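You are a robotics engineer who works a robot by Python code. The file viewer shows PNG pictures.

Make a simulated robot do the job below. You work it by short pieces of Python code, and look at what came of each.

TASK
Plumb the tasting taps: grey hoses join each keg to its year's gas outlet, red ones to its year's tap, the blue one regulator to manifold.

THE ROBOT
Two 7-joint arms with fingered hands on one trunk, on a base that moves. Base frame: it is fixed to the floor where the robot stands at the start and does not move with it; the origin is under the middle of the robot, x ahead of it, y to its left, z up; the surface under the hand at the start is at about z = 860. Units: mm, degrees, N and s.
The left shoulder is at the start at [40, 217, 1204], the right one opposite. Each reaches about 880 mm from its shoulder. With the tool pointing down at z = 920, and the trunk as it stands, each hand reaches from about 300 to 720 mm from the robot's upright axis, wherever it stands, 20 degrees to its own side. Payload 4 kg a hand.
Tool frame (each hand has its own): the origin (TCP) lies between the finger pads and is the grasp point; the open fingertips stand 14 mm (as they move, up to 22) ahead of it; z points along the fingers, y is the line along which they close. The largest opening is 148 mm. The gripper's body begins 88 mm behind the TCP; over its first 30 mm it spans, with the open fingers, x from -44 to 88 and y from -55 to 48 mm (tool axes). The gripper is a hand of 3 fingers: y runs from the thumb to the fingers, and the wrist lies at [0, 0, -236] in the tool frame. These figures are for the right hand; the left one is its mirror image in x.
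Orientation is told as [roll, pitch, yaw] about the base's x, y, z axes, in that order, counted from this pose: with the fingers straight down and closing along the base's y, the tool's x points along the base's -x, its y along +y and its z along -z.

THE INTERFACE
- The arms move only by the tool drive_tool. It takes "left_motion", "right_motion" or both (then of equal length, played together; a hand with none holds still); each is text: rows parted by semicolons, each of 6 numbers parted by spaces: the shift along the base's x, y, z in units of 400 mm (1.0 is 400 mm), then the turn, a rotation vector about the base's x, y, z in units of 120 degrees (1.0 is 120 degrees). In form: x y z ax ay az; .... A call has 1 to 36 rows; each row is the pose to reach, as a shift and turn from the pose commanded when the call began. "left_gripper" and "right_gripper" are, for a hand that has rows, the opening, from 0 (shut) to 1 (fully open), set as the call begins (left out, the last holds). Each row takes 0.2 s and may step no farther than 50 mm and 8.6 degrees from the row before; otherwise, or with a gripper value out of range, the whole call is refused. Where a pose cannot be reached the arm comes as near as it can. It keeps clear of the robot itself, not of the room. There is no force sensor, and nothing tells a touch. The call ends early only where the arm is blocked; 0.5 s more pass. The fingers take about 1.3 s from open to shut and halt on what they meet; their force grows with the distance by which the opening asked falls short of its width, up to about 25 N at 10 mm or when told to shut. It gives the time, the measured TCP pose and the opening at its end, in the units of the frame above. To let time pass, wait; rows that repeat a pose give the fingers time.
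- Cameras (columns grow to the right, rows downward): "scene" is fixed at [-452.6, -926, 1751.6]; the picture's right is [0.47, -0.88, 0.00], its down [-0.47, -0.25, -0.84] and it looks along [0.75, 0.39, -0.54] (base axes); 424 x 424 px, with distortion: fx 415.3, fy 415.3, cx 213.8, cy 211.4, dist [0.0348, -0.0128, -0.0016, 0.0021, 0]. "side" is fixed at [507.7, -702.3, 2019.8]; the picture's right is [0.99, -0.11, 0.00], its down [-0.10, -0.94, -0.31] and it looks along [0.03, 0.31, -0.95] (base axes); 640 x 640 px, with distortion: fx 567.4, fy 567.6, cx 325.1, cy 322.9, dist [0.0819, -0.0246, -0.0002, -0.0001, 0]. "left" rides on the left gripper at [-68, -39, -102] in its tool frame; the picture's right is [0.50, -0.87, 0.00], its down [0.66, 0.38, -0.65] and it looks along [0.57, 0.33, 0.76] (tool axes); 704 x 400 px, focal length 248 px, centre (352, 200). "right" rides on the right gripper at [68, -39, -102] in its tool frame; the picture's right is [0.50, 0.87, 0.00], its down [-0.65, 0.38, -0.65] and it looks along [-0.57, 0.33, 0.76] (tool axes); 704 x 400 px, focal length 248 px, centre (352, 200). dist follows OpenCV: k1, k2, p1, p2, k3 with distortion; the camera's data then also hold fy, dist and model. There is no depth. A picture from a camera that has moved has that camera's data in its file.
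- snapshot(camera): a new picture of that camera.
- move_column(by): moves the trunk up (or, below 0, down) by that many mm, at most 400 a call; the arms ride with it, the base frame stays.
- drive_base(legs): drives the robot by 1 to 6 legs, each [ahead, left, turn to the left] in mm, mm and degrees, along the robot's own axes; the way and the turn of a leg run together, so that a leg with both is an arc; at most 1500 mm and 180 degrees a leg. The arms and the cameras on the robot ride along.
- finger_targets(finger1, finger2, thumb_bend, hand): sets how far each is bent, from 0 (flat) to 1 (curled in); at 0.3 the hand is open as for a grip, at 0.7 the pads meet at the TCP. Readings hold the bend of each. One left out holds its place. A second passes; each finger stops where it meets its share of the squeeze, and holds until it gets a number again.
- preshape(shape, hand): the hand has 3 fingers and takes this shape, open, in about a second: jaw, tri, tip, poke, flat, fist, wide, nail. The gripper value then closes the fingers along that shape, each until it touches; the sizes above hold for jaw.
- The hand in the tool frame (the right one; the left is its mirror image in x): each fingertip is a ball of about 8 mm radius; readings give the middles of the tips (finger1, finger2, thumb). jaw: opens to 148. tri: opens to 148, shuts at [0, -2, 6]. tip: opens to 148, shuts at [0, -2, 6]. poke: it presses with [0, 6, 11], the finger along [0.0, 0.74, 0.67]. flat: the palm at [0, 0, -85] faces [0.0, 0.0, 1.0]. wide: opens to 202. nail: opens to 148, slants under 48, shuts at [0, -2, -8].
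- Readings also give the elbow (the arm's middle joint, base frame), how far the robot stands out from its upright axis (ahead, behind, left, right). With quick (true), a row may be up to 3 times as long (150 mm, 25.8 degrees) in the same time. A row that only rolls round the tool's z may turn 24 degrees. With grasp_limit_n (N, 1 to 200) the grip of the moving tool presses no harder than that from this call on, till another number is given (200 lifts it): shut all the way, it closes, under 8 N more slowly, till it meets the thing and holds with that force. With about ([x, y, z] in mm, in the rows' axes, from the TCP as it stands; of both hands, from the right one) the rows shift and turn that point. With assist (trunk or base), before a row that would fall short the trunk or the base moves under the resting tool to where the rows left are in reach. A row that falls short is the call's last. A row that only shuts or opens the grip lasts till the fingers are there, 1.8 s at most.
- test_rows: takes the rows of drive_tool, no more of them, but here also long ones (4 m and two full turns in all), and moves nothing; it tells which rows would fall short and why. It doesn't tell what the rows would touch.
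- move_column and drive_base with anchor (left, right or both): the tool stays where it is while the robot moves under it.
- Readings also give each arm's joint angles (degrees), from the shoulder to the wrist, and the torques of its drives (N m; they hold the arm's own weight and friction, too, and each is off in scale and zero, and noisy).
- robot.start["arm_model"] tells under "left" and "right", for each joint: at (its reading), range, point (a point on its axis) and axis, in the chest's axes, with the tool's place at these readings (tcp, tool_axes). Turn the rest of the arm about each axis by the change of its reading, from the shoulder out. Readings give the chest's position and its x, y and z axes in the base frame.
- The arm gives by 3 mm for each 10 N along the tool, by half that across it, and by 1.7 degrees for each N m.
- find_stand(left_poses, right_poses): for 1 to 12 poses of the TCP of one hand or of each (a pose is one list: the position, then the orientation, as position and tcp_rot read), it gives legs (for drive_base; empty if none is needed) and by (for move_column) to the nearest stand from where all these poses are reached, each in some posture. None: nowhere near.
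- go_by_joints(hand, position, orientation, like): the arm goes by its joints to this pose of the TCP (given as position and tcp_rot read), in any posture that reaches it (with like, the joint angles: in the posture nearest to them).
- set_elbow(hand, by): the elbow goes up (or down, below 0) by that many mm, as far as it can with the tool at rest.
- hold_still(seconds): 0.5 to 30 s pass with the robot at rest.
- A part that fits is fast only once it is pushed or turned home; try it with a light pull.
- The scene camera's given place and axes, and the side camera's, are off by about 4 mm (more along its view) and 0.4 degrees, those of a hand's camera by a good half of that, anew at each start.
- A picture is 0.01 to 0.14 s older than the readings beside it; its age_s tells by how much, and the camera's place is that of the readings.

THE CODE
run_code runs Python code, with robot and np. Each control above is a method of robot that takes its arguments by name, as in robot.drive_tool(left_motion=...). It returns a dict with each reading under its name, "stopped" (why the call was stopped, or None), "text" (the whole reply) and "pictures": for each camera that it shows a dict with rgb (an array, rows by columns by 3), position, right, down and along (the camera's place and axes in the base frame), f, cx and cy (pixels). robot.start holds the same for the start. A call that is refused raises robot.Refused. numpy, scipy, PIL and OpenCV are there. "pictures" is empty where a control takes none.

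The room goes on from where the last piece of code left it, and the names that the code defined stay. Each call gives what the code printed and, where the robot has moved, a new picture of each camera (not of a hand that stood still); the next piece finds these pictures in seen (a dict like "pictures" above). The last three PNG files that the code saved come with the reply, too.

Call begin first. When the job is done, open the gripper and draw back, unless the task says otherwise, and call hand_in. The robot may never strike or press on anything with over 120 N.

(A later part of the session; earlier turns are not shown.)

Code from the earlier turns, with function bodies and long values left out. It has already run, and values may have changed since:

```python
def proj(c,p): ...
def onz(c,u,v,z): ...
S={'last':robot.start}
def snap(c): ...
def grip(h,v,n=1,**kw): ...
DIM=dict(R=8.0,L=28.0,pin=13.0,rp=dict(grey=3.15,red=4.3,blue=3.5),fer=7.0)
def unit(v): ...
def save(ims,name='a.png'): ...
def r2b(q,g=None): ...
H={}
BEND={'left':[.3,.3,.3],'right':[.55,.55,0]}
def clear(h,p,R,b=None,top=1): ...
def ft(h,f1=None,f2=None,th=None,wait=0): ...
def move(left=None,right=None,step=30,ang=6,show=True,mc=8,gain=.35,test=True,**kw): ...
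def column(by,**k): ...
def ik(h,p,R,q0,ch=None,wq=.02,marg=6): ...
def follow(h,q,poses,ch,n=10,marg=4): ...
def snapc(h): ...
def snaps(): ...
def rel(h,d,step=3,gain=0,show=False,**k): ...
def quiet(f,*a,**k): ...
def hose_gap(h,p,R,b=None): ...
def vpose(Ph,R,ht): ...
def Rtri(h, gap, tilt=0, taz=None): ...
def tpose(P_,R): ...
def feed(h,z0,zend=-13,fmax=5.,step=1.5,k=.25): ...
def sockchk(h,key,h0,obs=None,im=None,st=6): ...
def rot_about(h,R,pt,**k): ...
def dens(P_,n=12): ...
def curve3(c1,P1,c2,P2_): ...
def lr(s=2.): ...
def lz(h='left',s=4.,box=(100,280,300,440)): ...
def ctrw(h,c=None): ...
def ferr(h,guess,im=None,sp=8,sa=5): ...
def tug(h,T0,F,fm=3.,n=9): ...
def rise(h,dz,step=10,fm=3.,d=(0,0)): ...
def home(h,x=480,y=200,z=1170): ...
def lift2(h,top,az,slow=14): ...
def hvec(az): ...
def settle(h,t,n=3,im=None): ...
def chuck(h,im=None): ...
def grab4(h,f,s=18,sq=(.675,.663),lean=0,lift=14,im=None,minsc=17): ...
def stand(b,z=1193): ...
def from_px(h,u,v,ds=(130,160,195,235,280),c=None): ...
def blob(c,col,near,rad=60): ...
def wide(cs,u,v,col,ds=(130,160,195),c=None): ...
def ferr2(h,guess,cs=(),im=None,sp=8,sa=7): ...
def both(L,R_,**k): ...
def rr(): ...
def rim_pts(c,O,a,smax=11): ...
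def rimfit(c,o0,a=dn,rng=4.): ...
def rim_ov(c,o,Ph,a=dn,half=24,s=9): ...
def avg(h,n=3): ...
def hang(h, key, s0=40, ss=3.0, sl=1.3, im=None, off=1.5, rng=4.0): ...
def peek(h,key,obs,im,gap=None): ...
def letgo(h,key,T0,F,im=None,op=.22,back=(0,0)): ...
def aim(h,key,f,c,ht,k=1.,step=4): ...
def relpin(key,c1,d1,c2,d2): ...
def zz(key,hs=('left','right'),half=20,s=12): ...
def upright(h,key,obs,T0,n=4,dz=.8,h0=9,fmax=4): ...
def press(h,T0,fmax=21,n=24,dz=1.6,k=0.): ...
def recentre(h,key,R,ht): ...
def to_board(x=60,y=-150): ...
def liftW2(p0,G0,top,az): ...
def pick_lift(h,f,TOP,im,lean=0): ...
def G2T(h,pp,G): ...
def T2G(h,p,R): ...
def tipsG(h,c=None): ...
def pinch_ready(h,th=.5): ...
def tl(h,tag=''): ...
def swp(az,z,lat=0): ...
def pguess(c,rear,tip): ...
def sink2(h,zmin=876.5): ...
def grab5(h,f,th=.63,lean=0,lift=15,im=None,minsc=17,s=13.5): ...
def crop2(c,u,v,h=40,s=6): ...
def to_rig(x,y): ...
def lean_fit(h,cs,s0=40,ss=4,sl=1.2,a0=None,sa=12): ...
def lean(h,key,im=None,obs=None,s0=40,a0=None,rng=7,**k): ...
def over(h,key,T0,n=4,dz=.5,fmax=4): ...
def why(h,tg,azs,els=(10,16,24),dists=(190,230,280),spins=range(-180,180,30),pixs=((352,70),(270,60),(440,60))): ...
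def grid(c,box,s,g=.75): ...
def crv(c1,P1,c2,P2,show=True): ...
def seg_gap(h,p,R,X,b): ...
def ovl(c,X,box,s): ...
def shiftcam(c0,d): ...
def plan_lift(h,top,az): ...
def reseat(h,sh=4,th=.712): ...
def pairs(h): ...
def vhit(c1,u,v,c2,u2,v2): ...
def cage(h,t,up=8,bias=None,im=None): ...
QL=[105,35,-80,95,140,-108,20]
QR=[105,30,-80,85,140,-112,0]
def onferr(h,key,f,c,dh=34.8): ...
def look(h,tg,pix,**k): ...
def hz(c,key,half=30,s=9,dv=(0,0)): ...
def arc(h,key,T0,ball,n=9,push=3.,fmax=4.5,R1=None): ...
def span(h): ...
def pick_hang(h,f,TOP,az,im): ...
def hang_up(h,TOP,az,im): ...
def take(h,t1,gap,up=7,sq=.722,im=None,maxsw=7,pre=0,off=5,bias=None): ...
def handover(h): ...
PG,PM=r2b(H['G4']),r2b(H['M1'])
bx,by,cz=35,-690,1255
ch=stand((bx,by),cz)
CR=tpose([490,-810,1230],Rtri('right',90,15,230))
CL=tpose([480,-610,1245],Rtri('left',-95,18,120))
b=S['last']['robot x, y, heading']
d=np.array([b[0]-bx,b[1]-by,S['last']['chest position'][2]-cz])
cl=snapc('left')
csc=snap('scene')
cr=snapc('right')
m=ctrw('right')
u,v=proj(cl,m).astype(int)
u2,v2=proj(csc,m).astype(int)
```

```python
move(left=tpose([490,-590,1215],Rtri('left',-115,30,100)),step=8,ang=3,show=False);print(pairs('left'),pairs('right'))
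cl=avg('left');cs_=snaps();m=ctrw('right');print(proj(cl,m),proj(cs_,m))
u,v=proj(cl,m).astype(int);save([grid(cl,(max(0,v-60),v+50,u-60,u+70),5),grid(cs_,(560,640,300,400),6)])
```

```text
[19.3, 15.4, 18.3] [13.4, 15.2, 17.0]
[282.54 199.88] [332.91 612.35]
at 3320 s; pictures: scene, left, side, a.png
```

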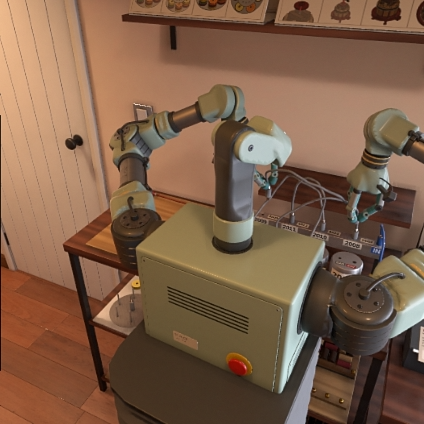

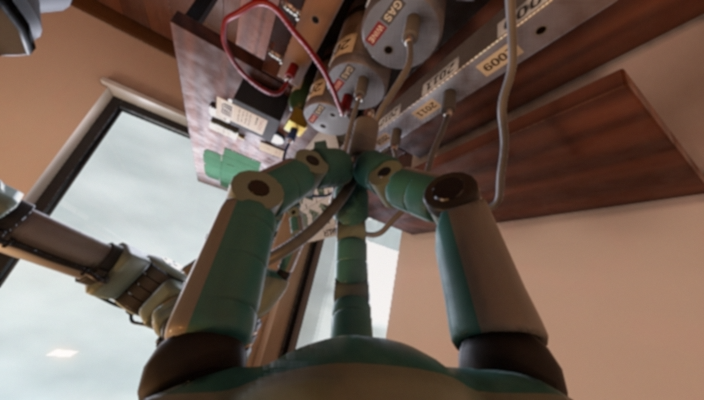

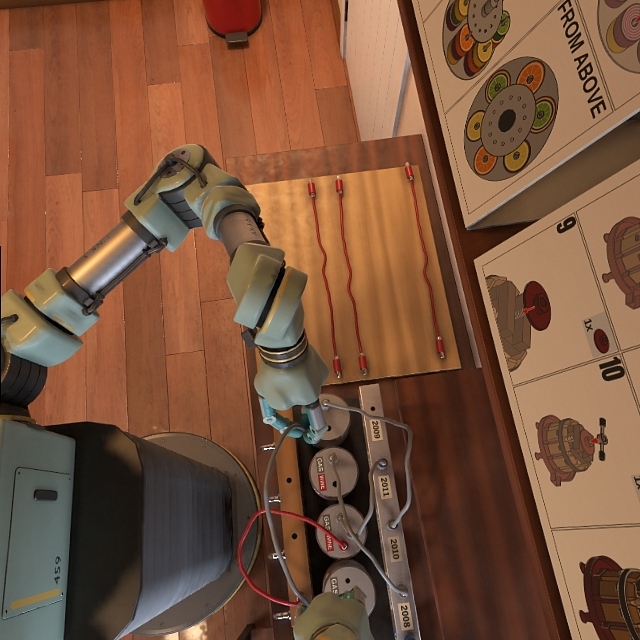

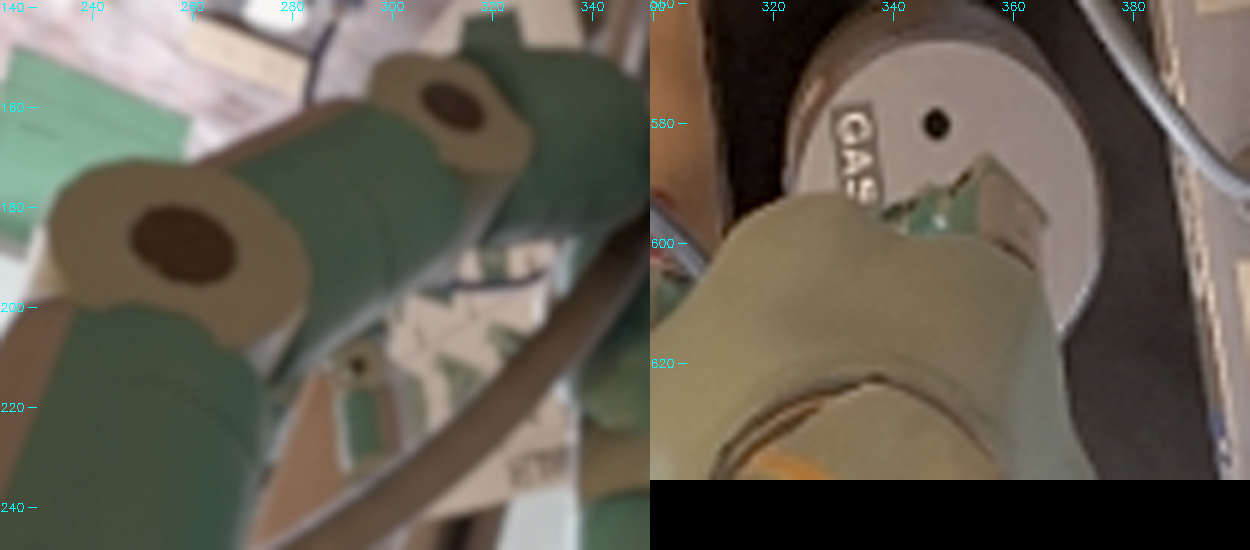

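```python
RM=Rtri('left',-118,0)
both(tpose([560,-545,1260],Rtri('left',-112,12,110)),tpose([530,-805,1270],Rtri('right',100,8,230)),step=8)
both(vpose(PM+[-4,6,0],RM,150),tpose([540,-795,1262],Rtri('right',100,8,230)),step=8);print(pairs('left'),pairs('right'))
```

```text
[19.3, 15.4, 18.3] [13.4, 15.2, 17.0]
at 3327 s; pictures: scene, right, left, side
```

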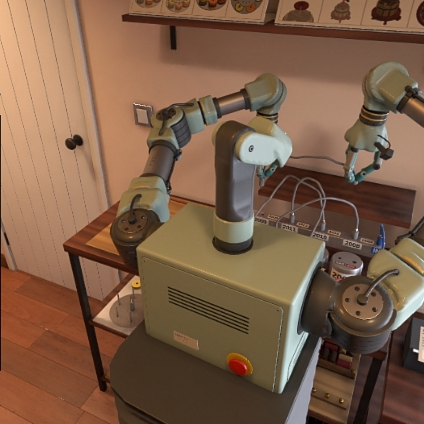

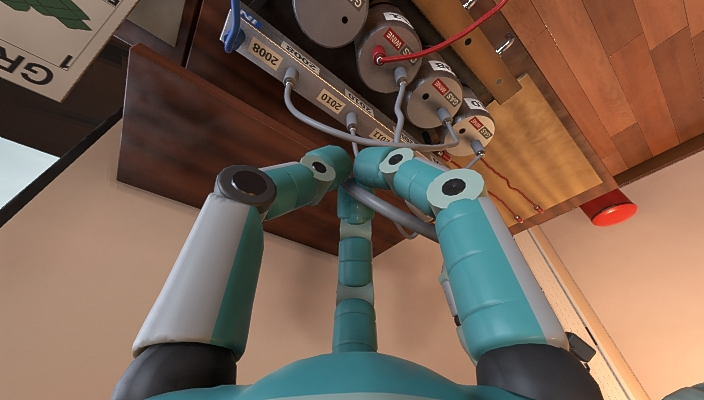

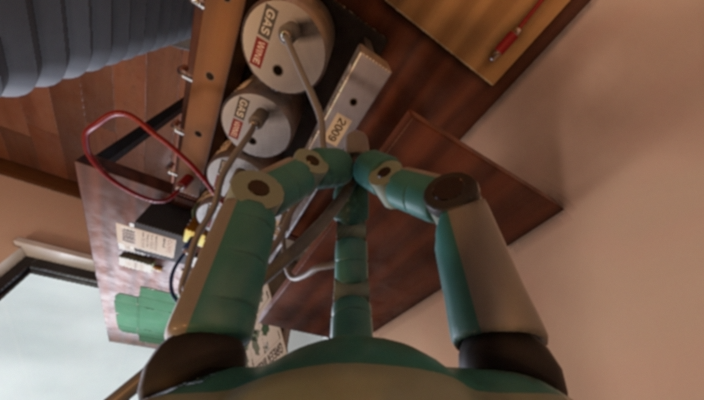

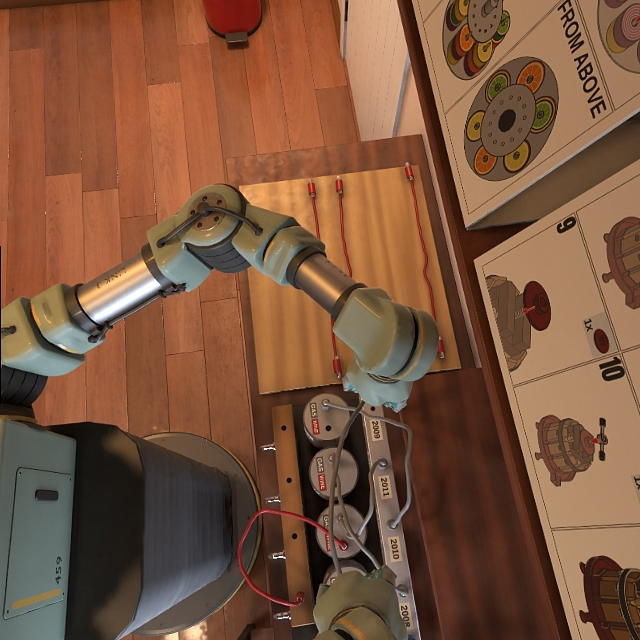

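```python
import inspect
from PIL import Image
cl=snapc('left');cr=snapc('right');cs=snaps();sc=snap('scene')
a=np.vstack([cl['rgb'],cr['rgb']])
Image.fromarray(a).resize((1056,1200),Image.LANCZOS).save('/tmp/a.png')
Image.fromarray(cs['rgb'][170:510,150:490]).resize((1020,1020),Image.LANCZOS).save('/tmp/b.png')
Image.fromarray(sc['rgb'][60:330,120:390]).resize((1080,1080),Image.LANCZOS).save('/tmp/c.png')
print(ctrw('left'),ctrw('right'),pairs('left'),pairs('right'))
```

```text
[ 599.31 -533.88 1183.9 ] [ 540.93 -795.66 1262.26] [19.3, 15.4, 18.3] [13.4, 15.2, 17.0]
at 3330 s; pictures: a.png, b.png, c.png
```

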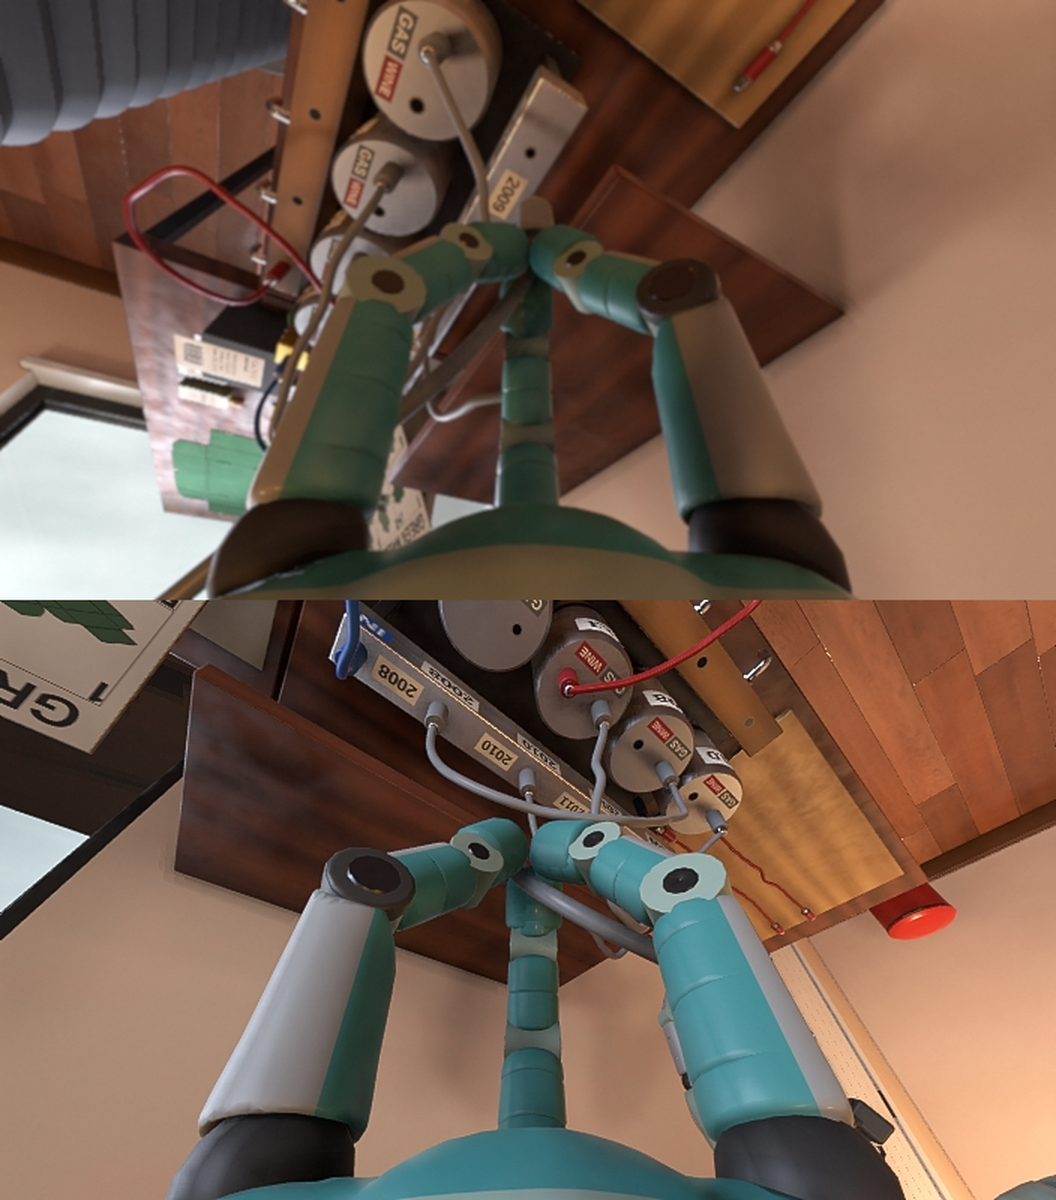

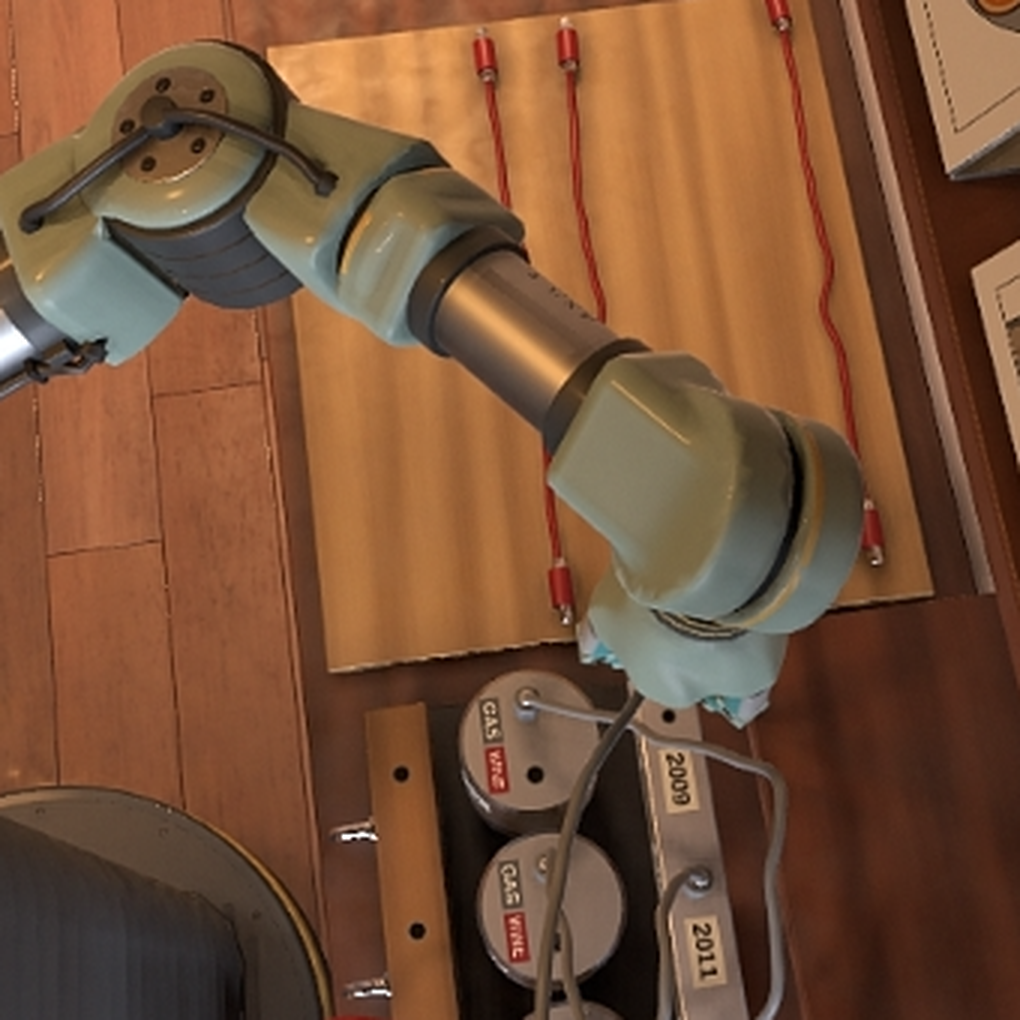

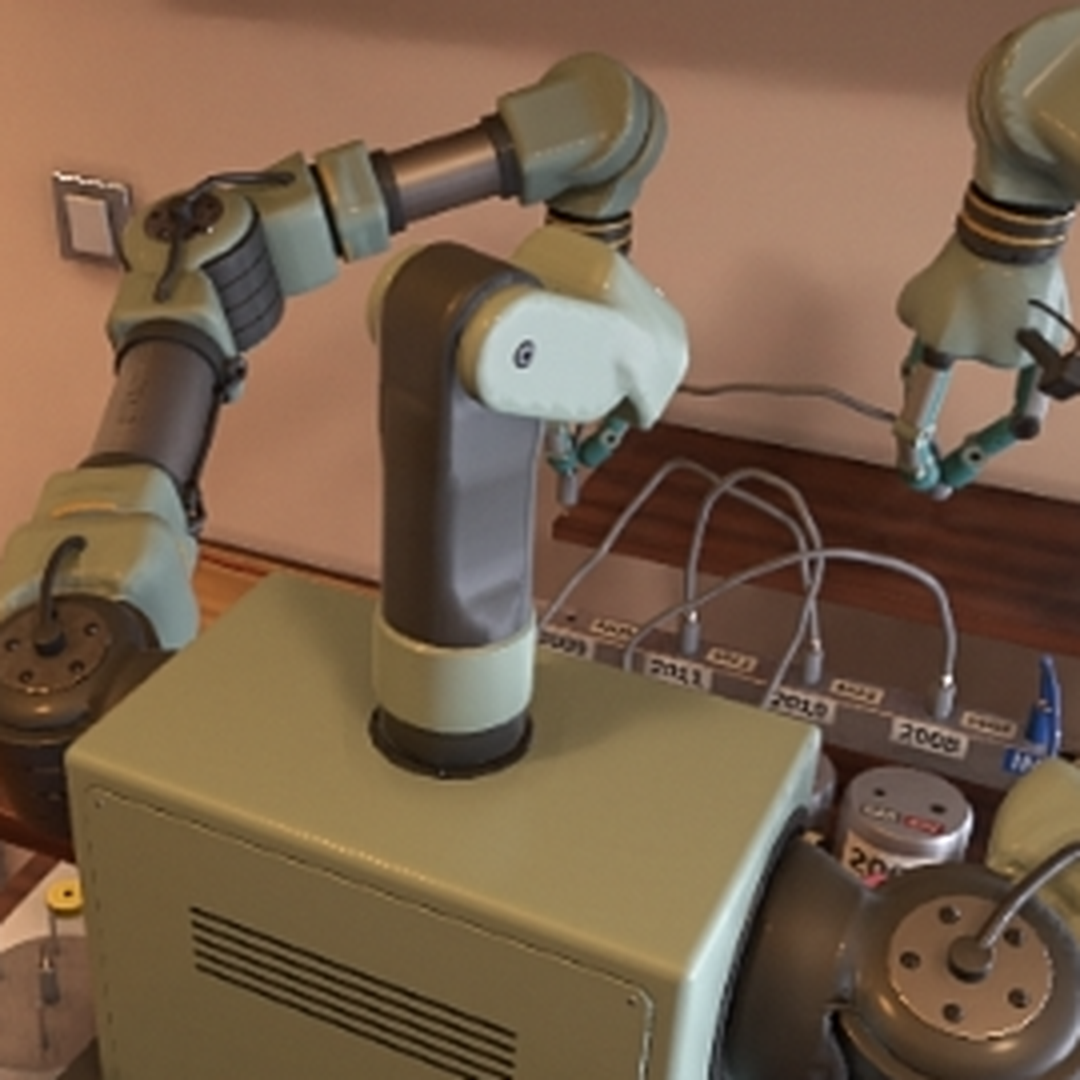

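```python
PM=r2b(H['M1']);PG=r2b(H['G4'])
both(tpose(PM+[-3,4,100],RM),tpose([535,-775,1258],Rtri('right',100,8,230)),step=6)
print(pairs('left'),pairs('right'))
move(left=tpose(PM+[-2,2,72],RM),step=5,show=False,mc=5)
print(pairs('left'),pairs('right'))
im=[];c,o,e=hang('left','M1',im=im,rng=6)
im.append(lz('left',4))
save(im,'/tmp/a.png')
sc=snap('scene');Image.fromarray(sc['rgb'][130:280,230:380]).resize((900,900),Image.LANCZOS).save('/tmp/c.png')
```

```text
[19.3, 15.4, 18.3] [13.4, 15.2, 17.0]
[19.3, 15.4, 18.3] [13.4, 15.2, 17.0]
   M1 tip [-2.4  8.  14.7] s 43.2 lat [2.8 3.3] sc 0.21 holes 4 [-3.9  1.8 -1.3]
[[-10, 3, 5], [9, 7, 6], [0, -9, 6]]
at 3335 s; pictures: scene, right, left, side, a.png, c.png
```

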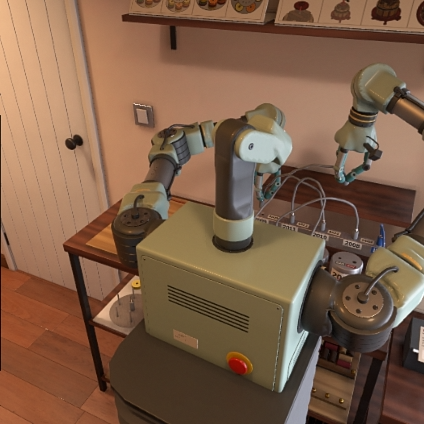

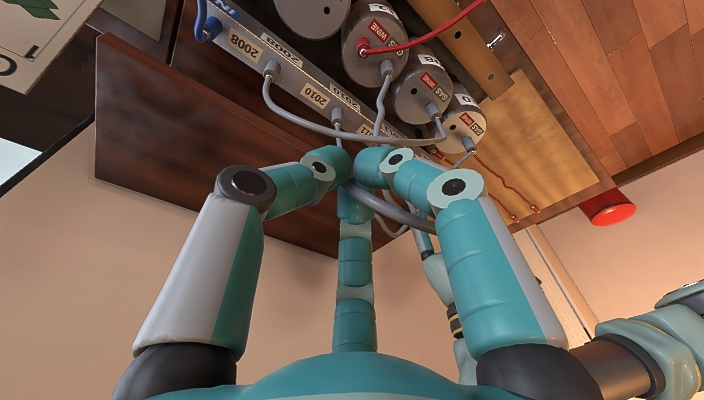

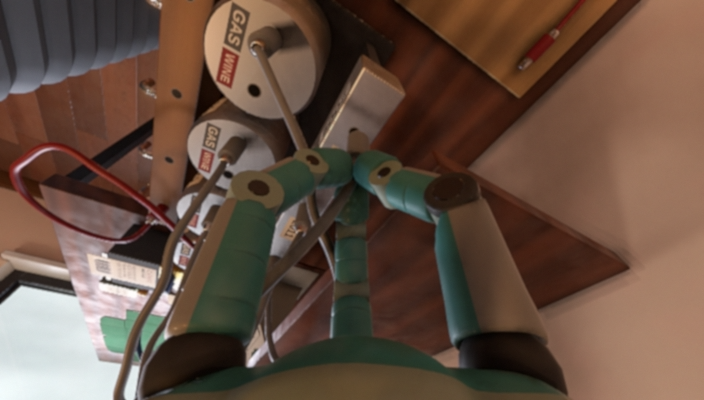

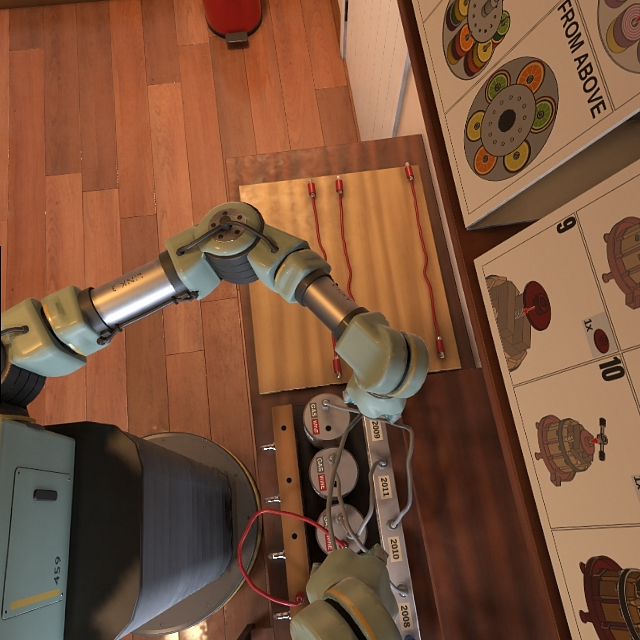

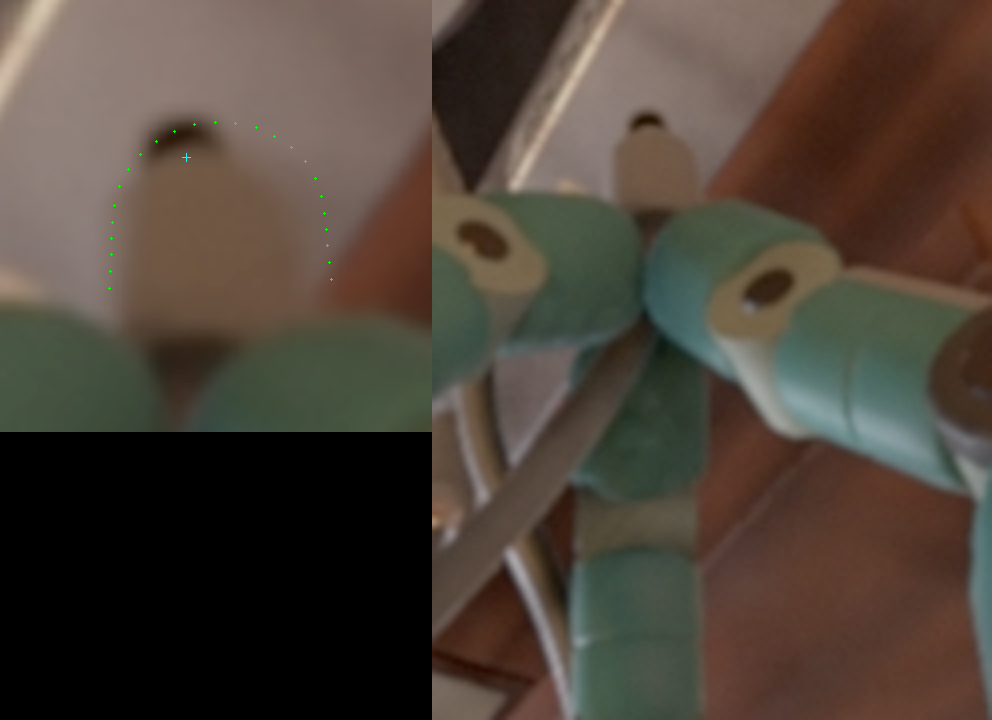

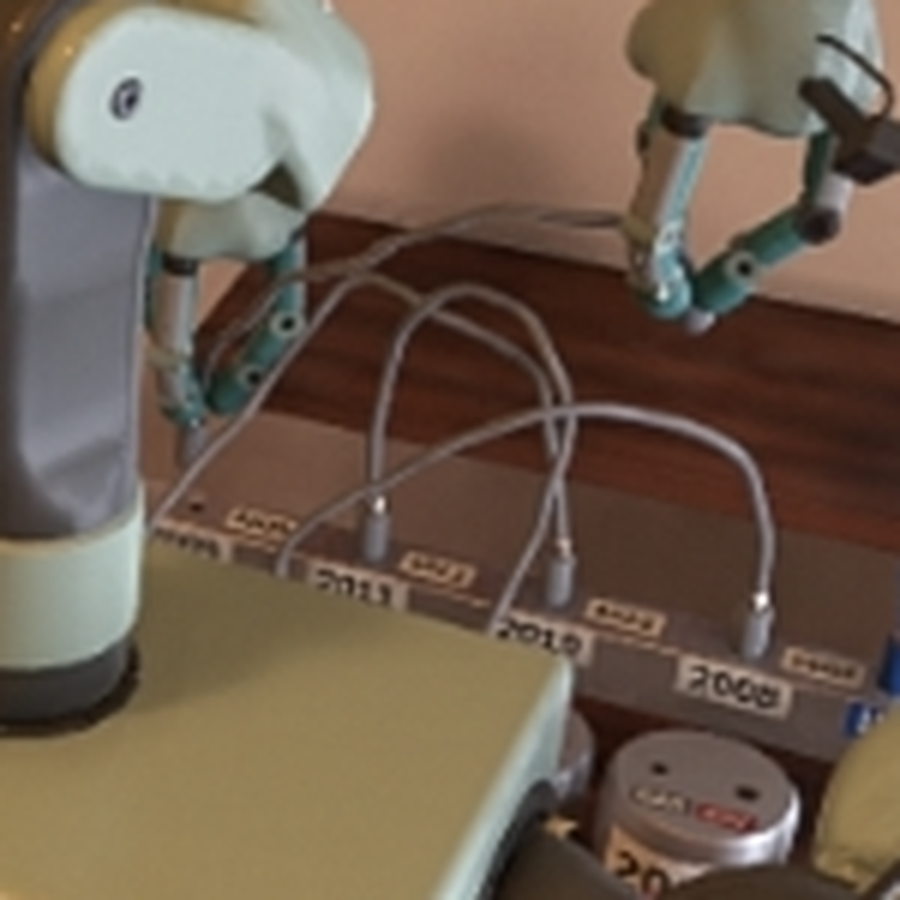

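```python
print(DIM)
im=[];c,f,e=lean('left','M1',im,s0=42,rng=6)
im.append(hz(c,'M1',half=28,s=9))
save(im,'/tmp/a.png')
```

```text
{'R': 8.0, 'L': 26.7, 'pin': 13.0, 'rp': {'grey': 3.15, 'red': 4.3, 'blue': 3.5}, 'fer': 7.0}
   M1 rim-tip [-0.1  7.5 16. ] tip [ 0.6  6.4 15.3] a [ 0.11  0.06 -0.99] s 42.7 lat [-0.  0. -0.] sc 12.5 holes [4]
  hole px [353.6 131.5]
at 3336 s; pictures: a.png
```

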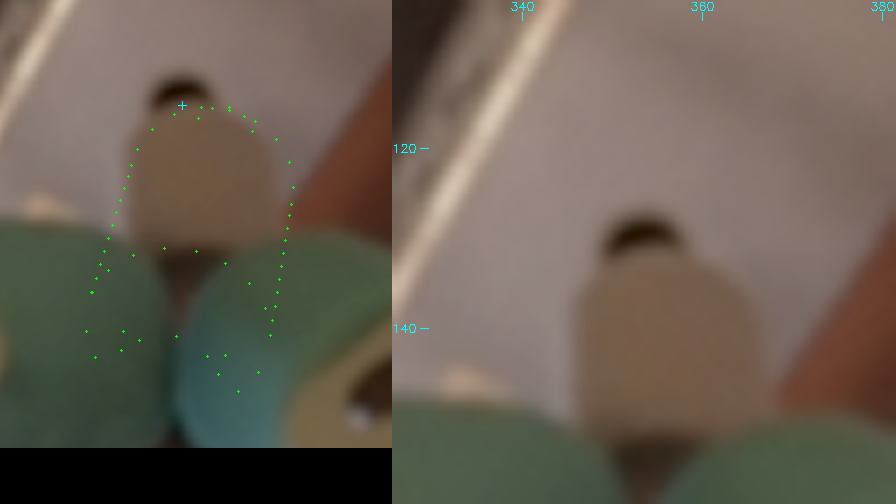

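```python
x=grid(cl,(115,175,325,390),9,g=.7)
ss=[snap('scene') for i in range(6)];sc=dict(ss[-1]);sc['rgb']=np.mean([s['rgb'] for s in ss],0).astype(np.uint8)
y=grid(sc,(185,225,245,300),14,g=.8)
save([x,y],'/tmp/a.png')
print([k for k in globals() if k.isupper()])
for k in ['M1','M2','M3','M4']:
    print(k,proj(sc,r2b(H[k])),proj(sc,r2b(H[k])+[0,0,26.7]))
print(proj(sc,ctrw('left')), ctrw('left')-PM, ctrw('left',c)-PM)
```

```text
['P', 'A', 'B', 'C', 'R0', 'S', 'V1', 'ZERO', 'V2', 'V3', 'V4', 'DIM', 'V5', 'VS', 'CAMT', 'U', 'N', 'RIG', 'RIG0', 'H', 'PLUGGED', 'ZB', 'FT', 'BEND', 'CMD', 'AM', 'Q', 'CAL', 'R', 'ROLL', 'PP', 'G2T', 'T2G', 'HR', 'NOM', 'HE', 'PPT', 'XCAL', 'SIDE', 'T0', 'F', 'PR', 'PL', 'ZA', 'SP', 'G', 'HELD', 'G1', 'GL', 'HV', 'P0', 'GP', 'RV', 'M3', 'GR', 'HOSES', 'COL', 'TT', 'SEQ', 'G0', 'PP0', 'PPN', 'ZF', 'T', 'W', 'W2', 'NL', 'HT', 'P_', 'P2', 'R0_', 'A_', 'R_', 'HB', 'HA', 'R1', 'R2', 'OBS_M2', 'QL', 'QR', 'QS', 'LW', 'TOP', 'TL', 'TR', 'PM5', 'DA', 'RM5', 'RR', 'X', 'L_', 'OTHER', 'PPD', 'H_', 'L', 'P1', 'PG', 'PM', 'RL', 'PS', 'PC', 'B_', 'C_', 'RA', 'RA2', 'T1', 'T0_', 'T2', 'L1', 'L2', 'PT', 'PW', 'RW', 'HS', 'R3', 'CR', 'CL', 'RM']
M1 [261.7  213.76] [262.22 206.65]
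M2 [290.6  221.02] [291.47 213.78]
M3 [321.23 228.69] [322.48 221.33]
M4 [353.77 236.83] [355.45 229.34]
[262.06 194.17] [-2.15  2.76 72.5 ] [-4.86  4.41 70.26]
at 3336 s; pictures: a.png
```

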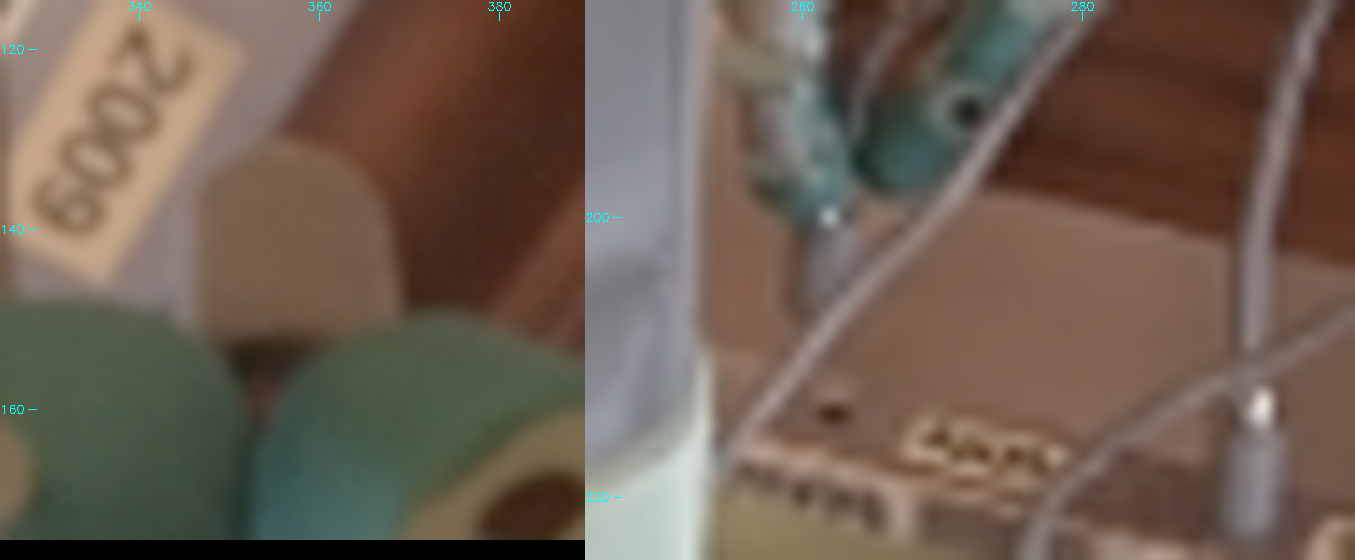

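```python
im=[]
for R_ in (6.5,7,7.5,8):
    DIM['R']=R_
    c,f,e=lean('left','M1',im,s0=42,rng=4)
DIM['R']=8.0
save(im,'/tmp/a.png')
```

```text
M1 rim-tip [-2.   8.4 15.8] tip [-1.3  6.7 11.9] a [ 0.06  0.06 -1.  ] s 45.8 lat [0.6 0.3 0.1] sc 13.1 holes [4]
   M1 rim-tip [-1.8  7.9 15.8] tip [-0.6  5.7 11.8] a [ 0.07  0.04 -1.  ] s 45.9 lat [0.5 0.3 0. ] sc 12.4 holes [4]
   M1 rim-tip [-1.3  7.2 15.8] tip [-0.4  6.1 14.1] a [ 0.08  0.05 -1.  ] s 43.7 lat [0.7 0.4 0.1] sc 12.2 holes [4]
   M1 rim-tip [-0.2  7.6 16. ] tip [ 0.4  6.8 15.8] a [ 0.1   0.07 -0.99] s 42.2 lat [0.2 0.1 0. ] sc 12.2 holes [4]
at 3336 s; pictures: a.png
```

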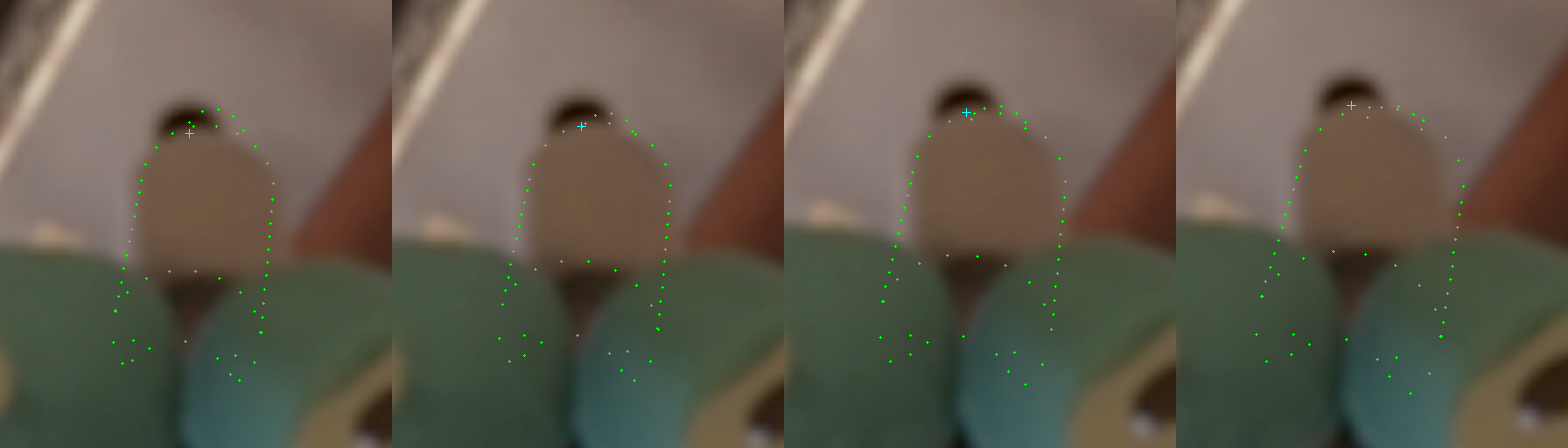

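```python
def rimpos(c,u,v,s,R_=7.3,h='left'):
    z=ctrw(h,c)[2]-s;p=onz(c,u,v,z);d=unit((p-c['position'])*[1,1,0]);return p+d*R_
for s in (40,43,46):
    o=rimpos(c,356.2,131.8,s);print(s,(o-PM+[0,0,-13]).round(1),(o-ctrw('left',c)).round(1))
```

```text
40 [-2.2  6.8 17.3] [  2.7   2.4 -40. ]
43 [-1.4  5.6 14.3] [  3.5   1.2 -43. ]
46 [-0.6  4.4 11.3] [  4.3   0.  -46. ]
at 3336 s; pictures: none, as the robot has not moved
```

```python
quiet(rel,'left',[1.6,-6.0,-7],step=2)
robot.hold_still(seconds=1)
im=[];c=avg('left');im.append(hz(c,'M1',half=28,s=10))
DIM['R']=7.2;c,f,e=lean('left','M1',im,s0=42,rng=4);DIM['R']=8.
ss=[snap('scene') for i in range(6)];sc=dict(ss[-1]);sc['rgb']=np.mean([s['rgb'] for s in ss],0).astype(np.uint8)
im.append(grid(sc,(188,222,248,278),14,g=.8))
save(im,'/tmp/a.png');print(ctrw('left',c)-PM,pairs('left'))
```

```text
hole px [356.5 128.4]
   M1 rim-tip [ 0.2  4.1 10.6] tip [1.1 3.4 9. ] a [ 0.09  0.11 -0.99] s 43.6 lat [0.6 0.  0.1] sc 13.2 holes [4]
[-3.83 -1.26 64.77] [19.3, 15.4, 18.3]
at 3340 s; pictures: scene, left, side, a.png
```

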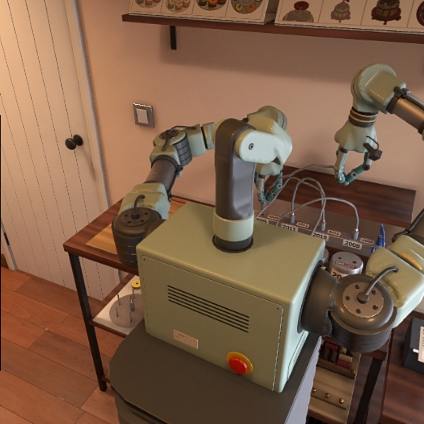

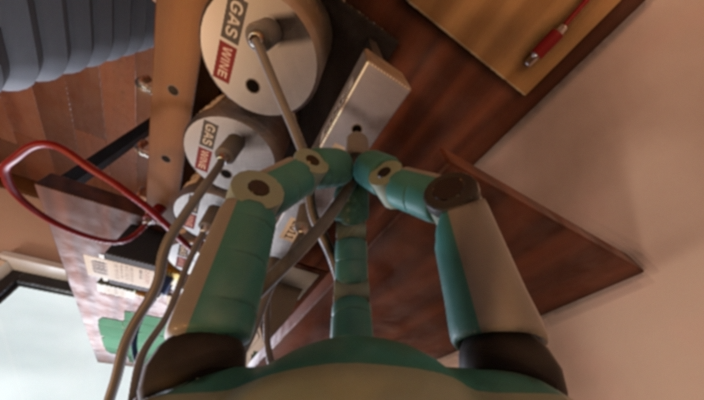

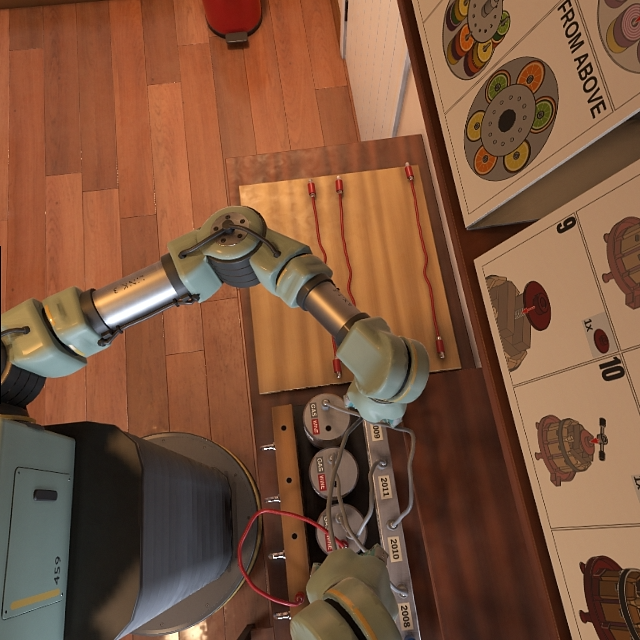

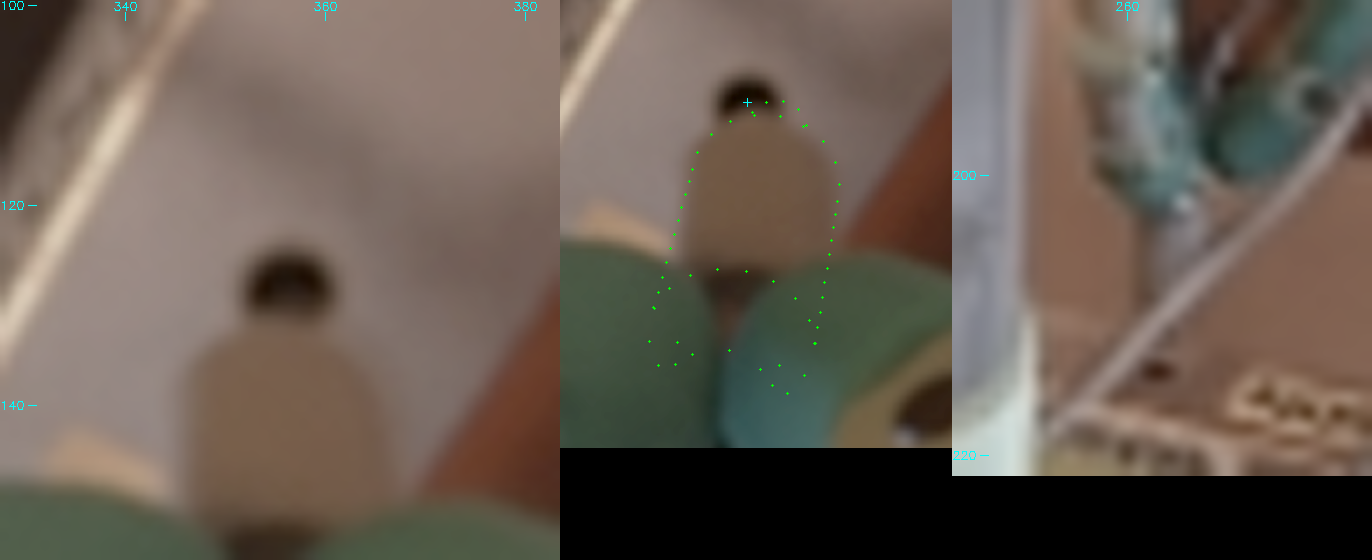

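```python
z,F,T0=feed('left',9,zend=-4,fmax=3,k=0)
im=[];c=avg('left');im.append(hz(c,'M1',half=28,s=10))
ss=[snap('scene') for i in range(6)];sc=dict(ss[-1]);sc['rgb']=np.mean([s['rgb'] for s in ss],0).astype(np.uint8)
im.append(grid(sc,(188,222,248,278),14,g=.8))
save(im,'/tmp/a.png');print(ctrw('left',c)-PM,pairs('left'))
```

```text
[(7.5, [0.1, -0.4, -0.1]), (6.0, [0.2, -0.1, -0.4]), (4.5, [0.1, -0.0, -0.1]), (3.0, [0.4, -0.3, -0.2]), (1.5, [1.2, -0.8, -1.3]), (0.0, [1.0, -0.5, -0.8]), (-1.5, [1.2, -0.7, -0.9]), (-3.0, [0.5, -0.4, 0.5]), (-4.0, [0.4, -0.2, 1.3])]
  hole px [357.2 135. ]
[-3.47 -2.47 51.13] [19.5, 15.4, 18.1]
at 3346 s; pictures: scene, left, side, a.png
```

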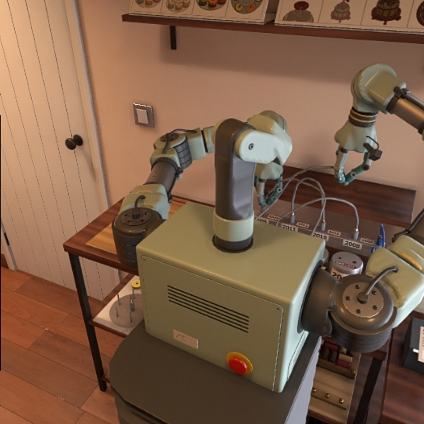

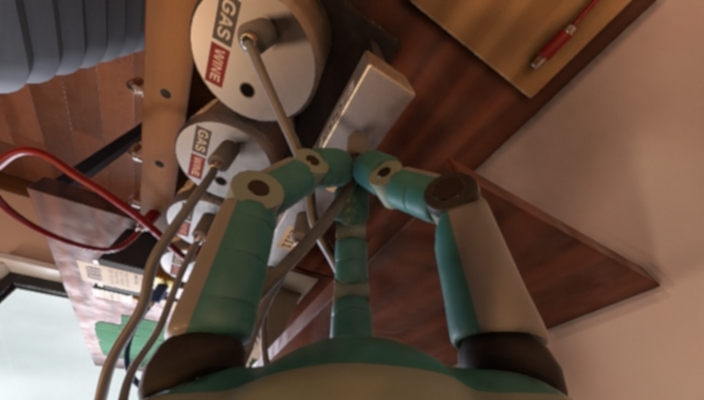

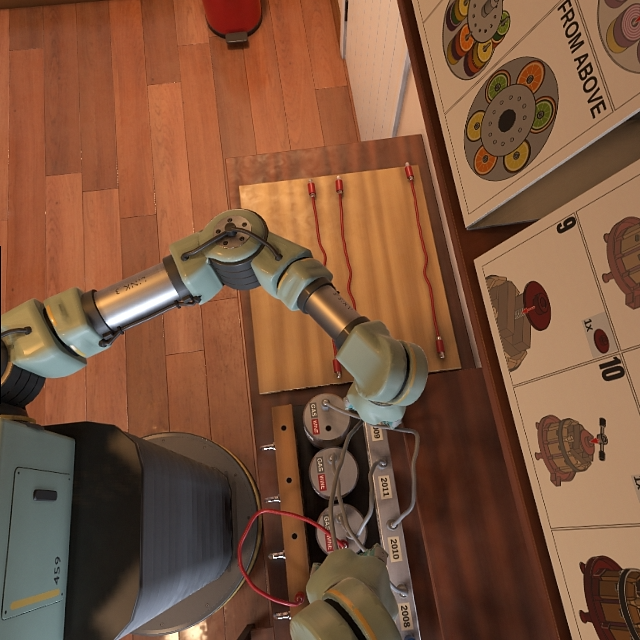

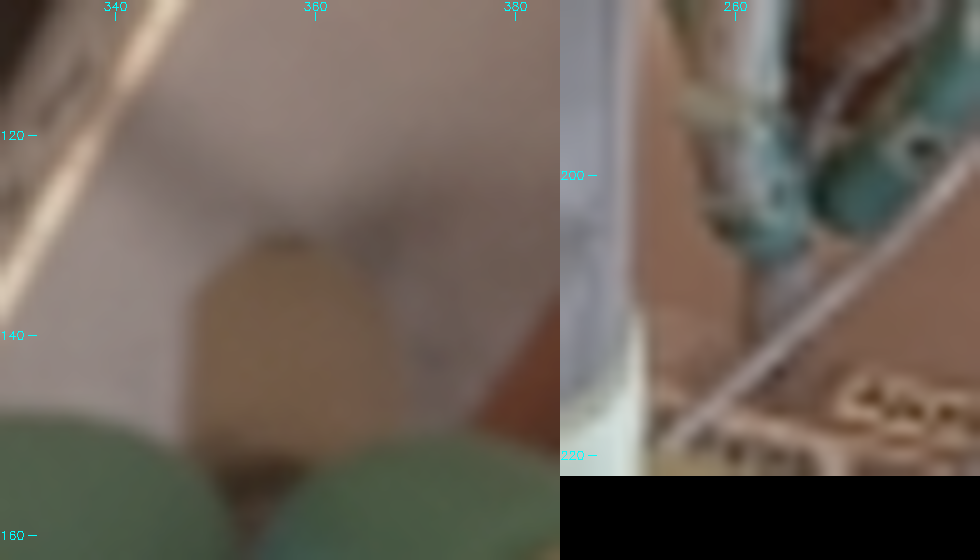

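```python
over('left','M1',T0)
ft('left',.63,.63,.63)
im=[];c,f=sockchk('left','M1',7,None,im,st=6)
im.append(hz(c,'M1',half=28,s=10))
ss=[snap('scene') for i in range(6)];sc=dict(ss[-1]);sc['rgb']=np.mean([s['rgb'] for s in ss],0).astype(np.uint8)
im.append(grid(sc,(188,222,248,278),14,g=.8))
save(im,'/tmp/a.png');print(ctrw('left',c)-PM,pairs('left'))
```

```text
over [ 3.5  2.5 -0. ] ht 51.1
   [[0.6, -0.4, 1.7], [0.4, -0.1, 1.8], [1.0, -0.5, 1.5], [0.9, -0.3, 2.3]]
   M1 gap 11.5 a [ 0.04  0.26 -0.96] sc 11 grip centre [-0.1 -0.9 48. ] [[-17, 10, 6], [18, 10, 6], [0, -20, 6]]
  hole px [351.9 136.8]
[-0.21 -0.76 47.79] [34.8, 35.0, 35.0]
at 3351 s; pictures: scene, left, side, a.png
```

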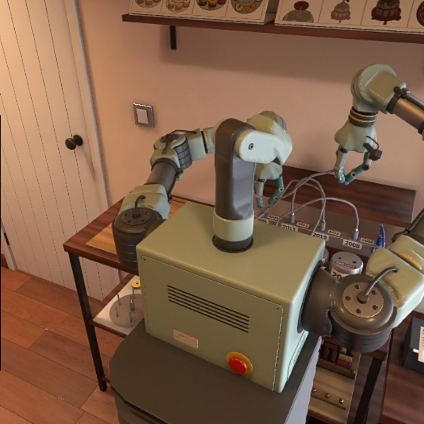

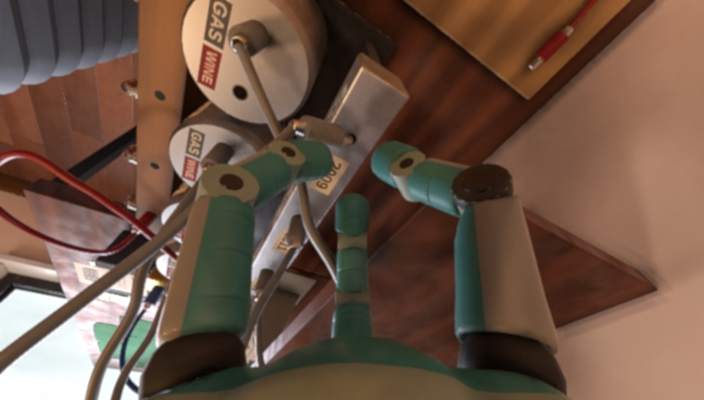

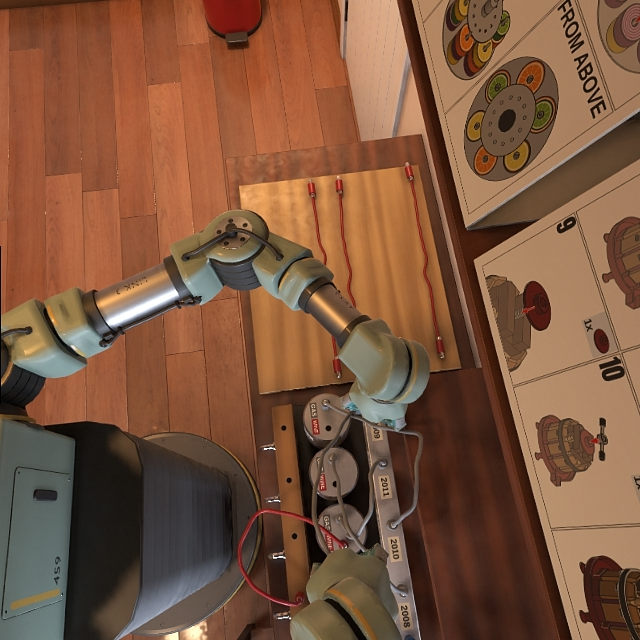

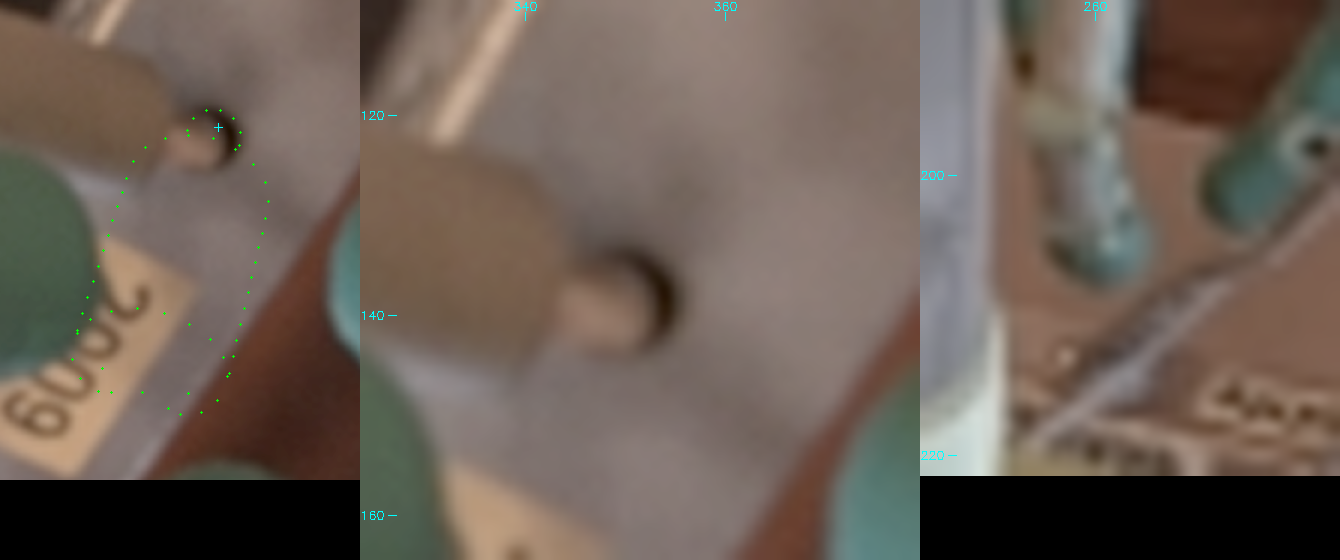

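```python
quiet(rel,'left',[0,10,25],step=4)
grip('left',.5);BEND['left']=[.7-.385*.5]*3
c=snapc('left');Image.fromarray(c['rgb']).resize((1408,800),Image.LANCZOS).save('/tmp/a.png')
```

```text
at 3353 s; pictures: scene, left, side, a.png
```

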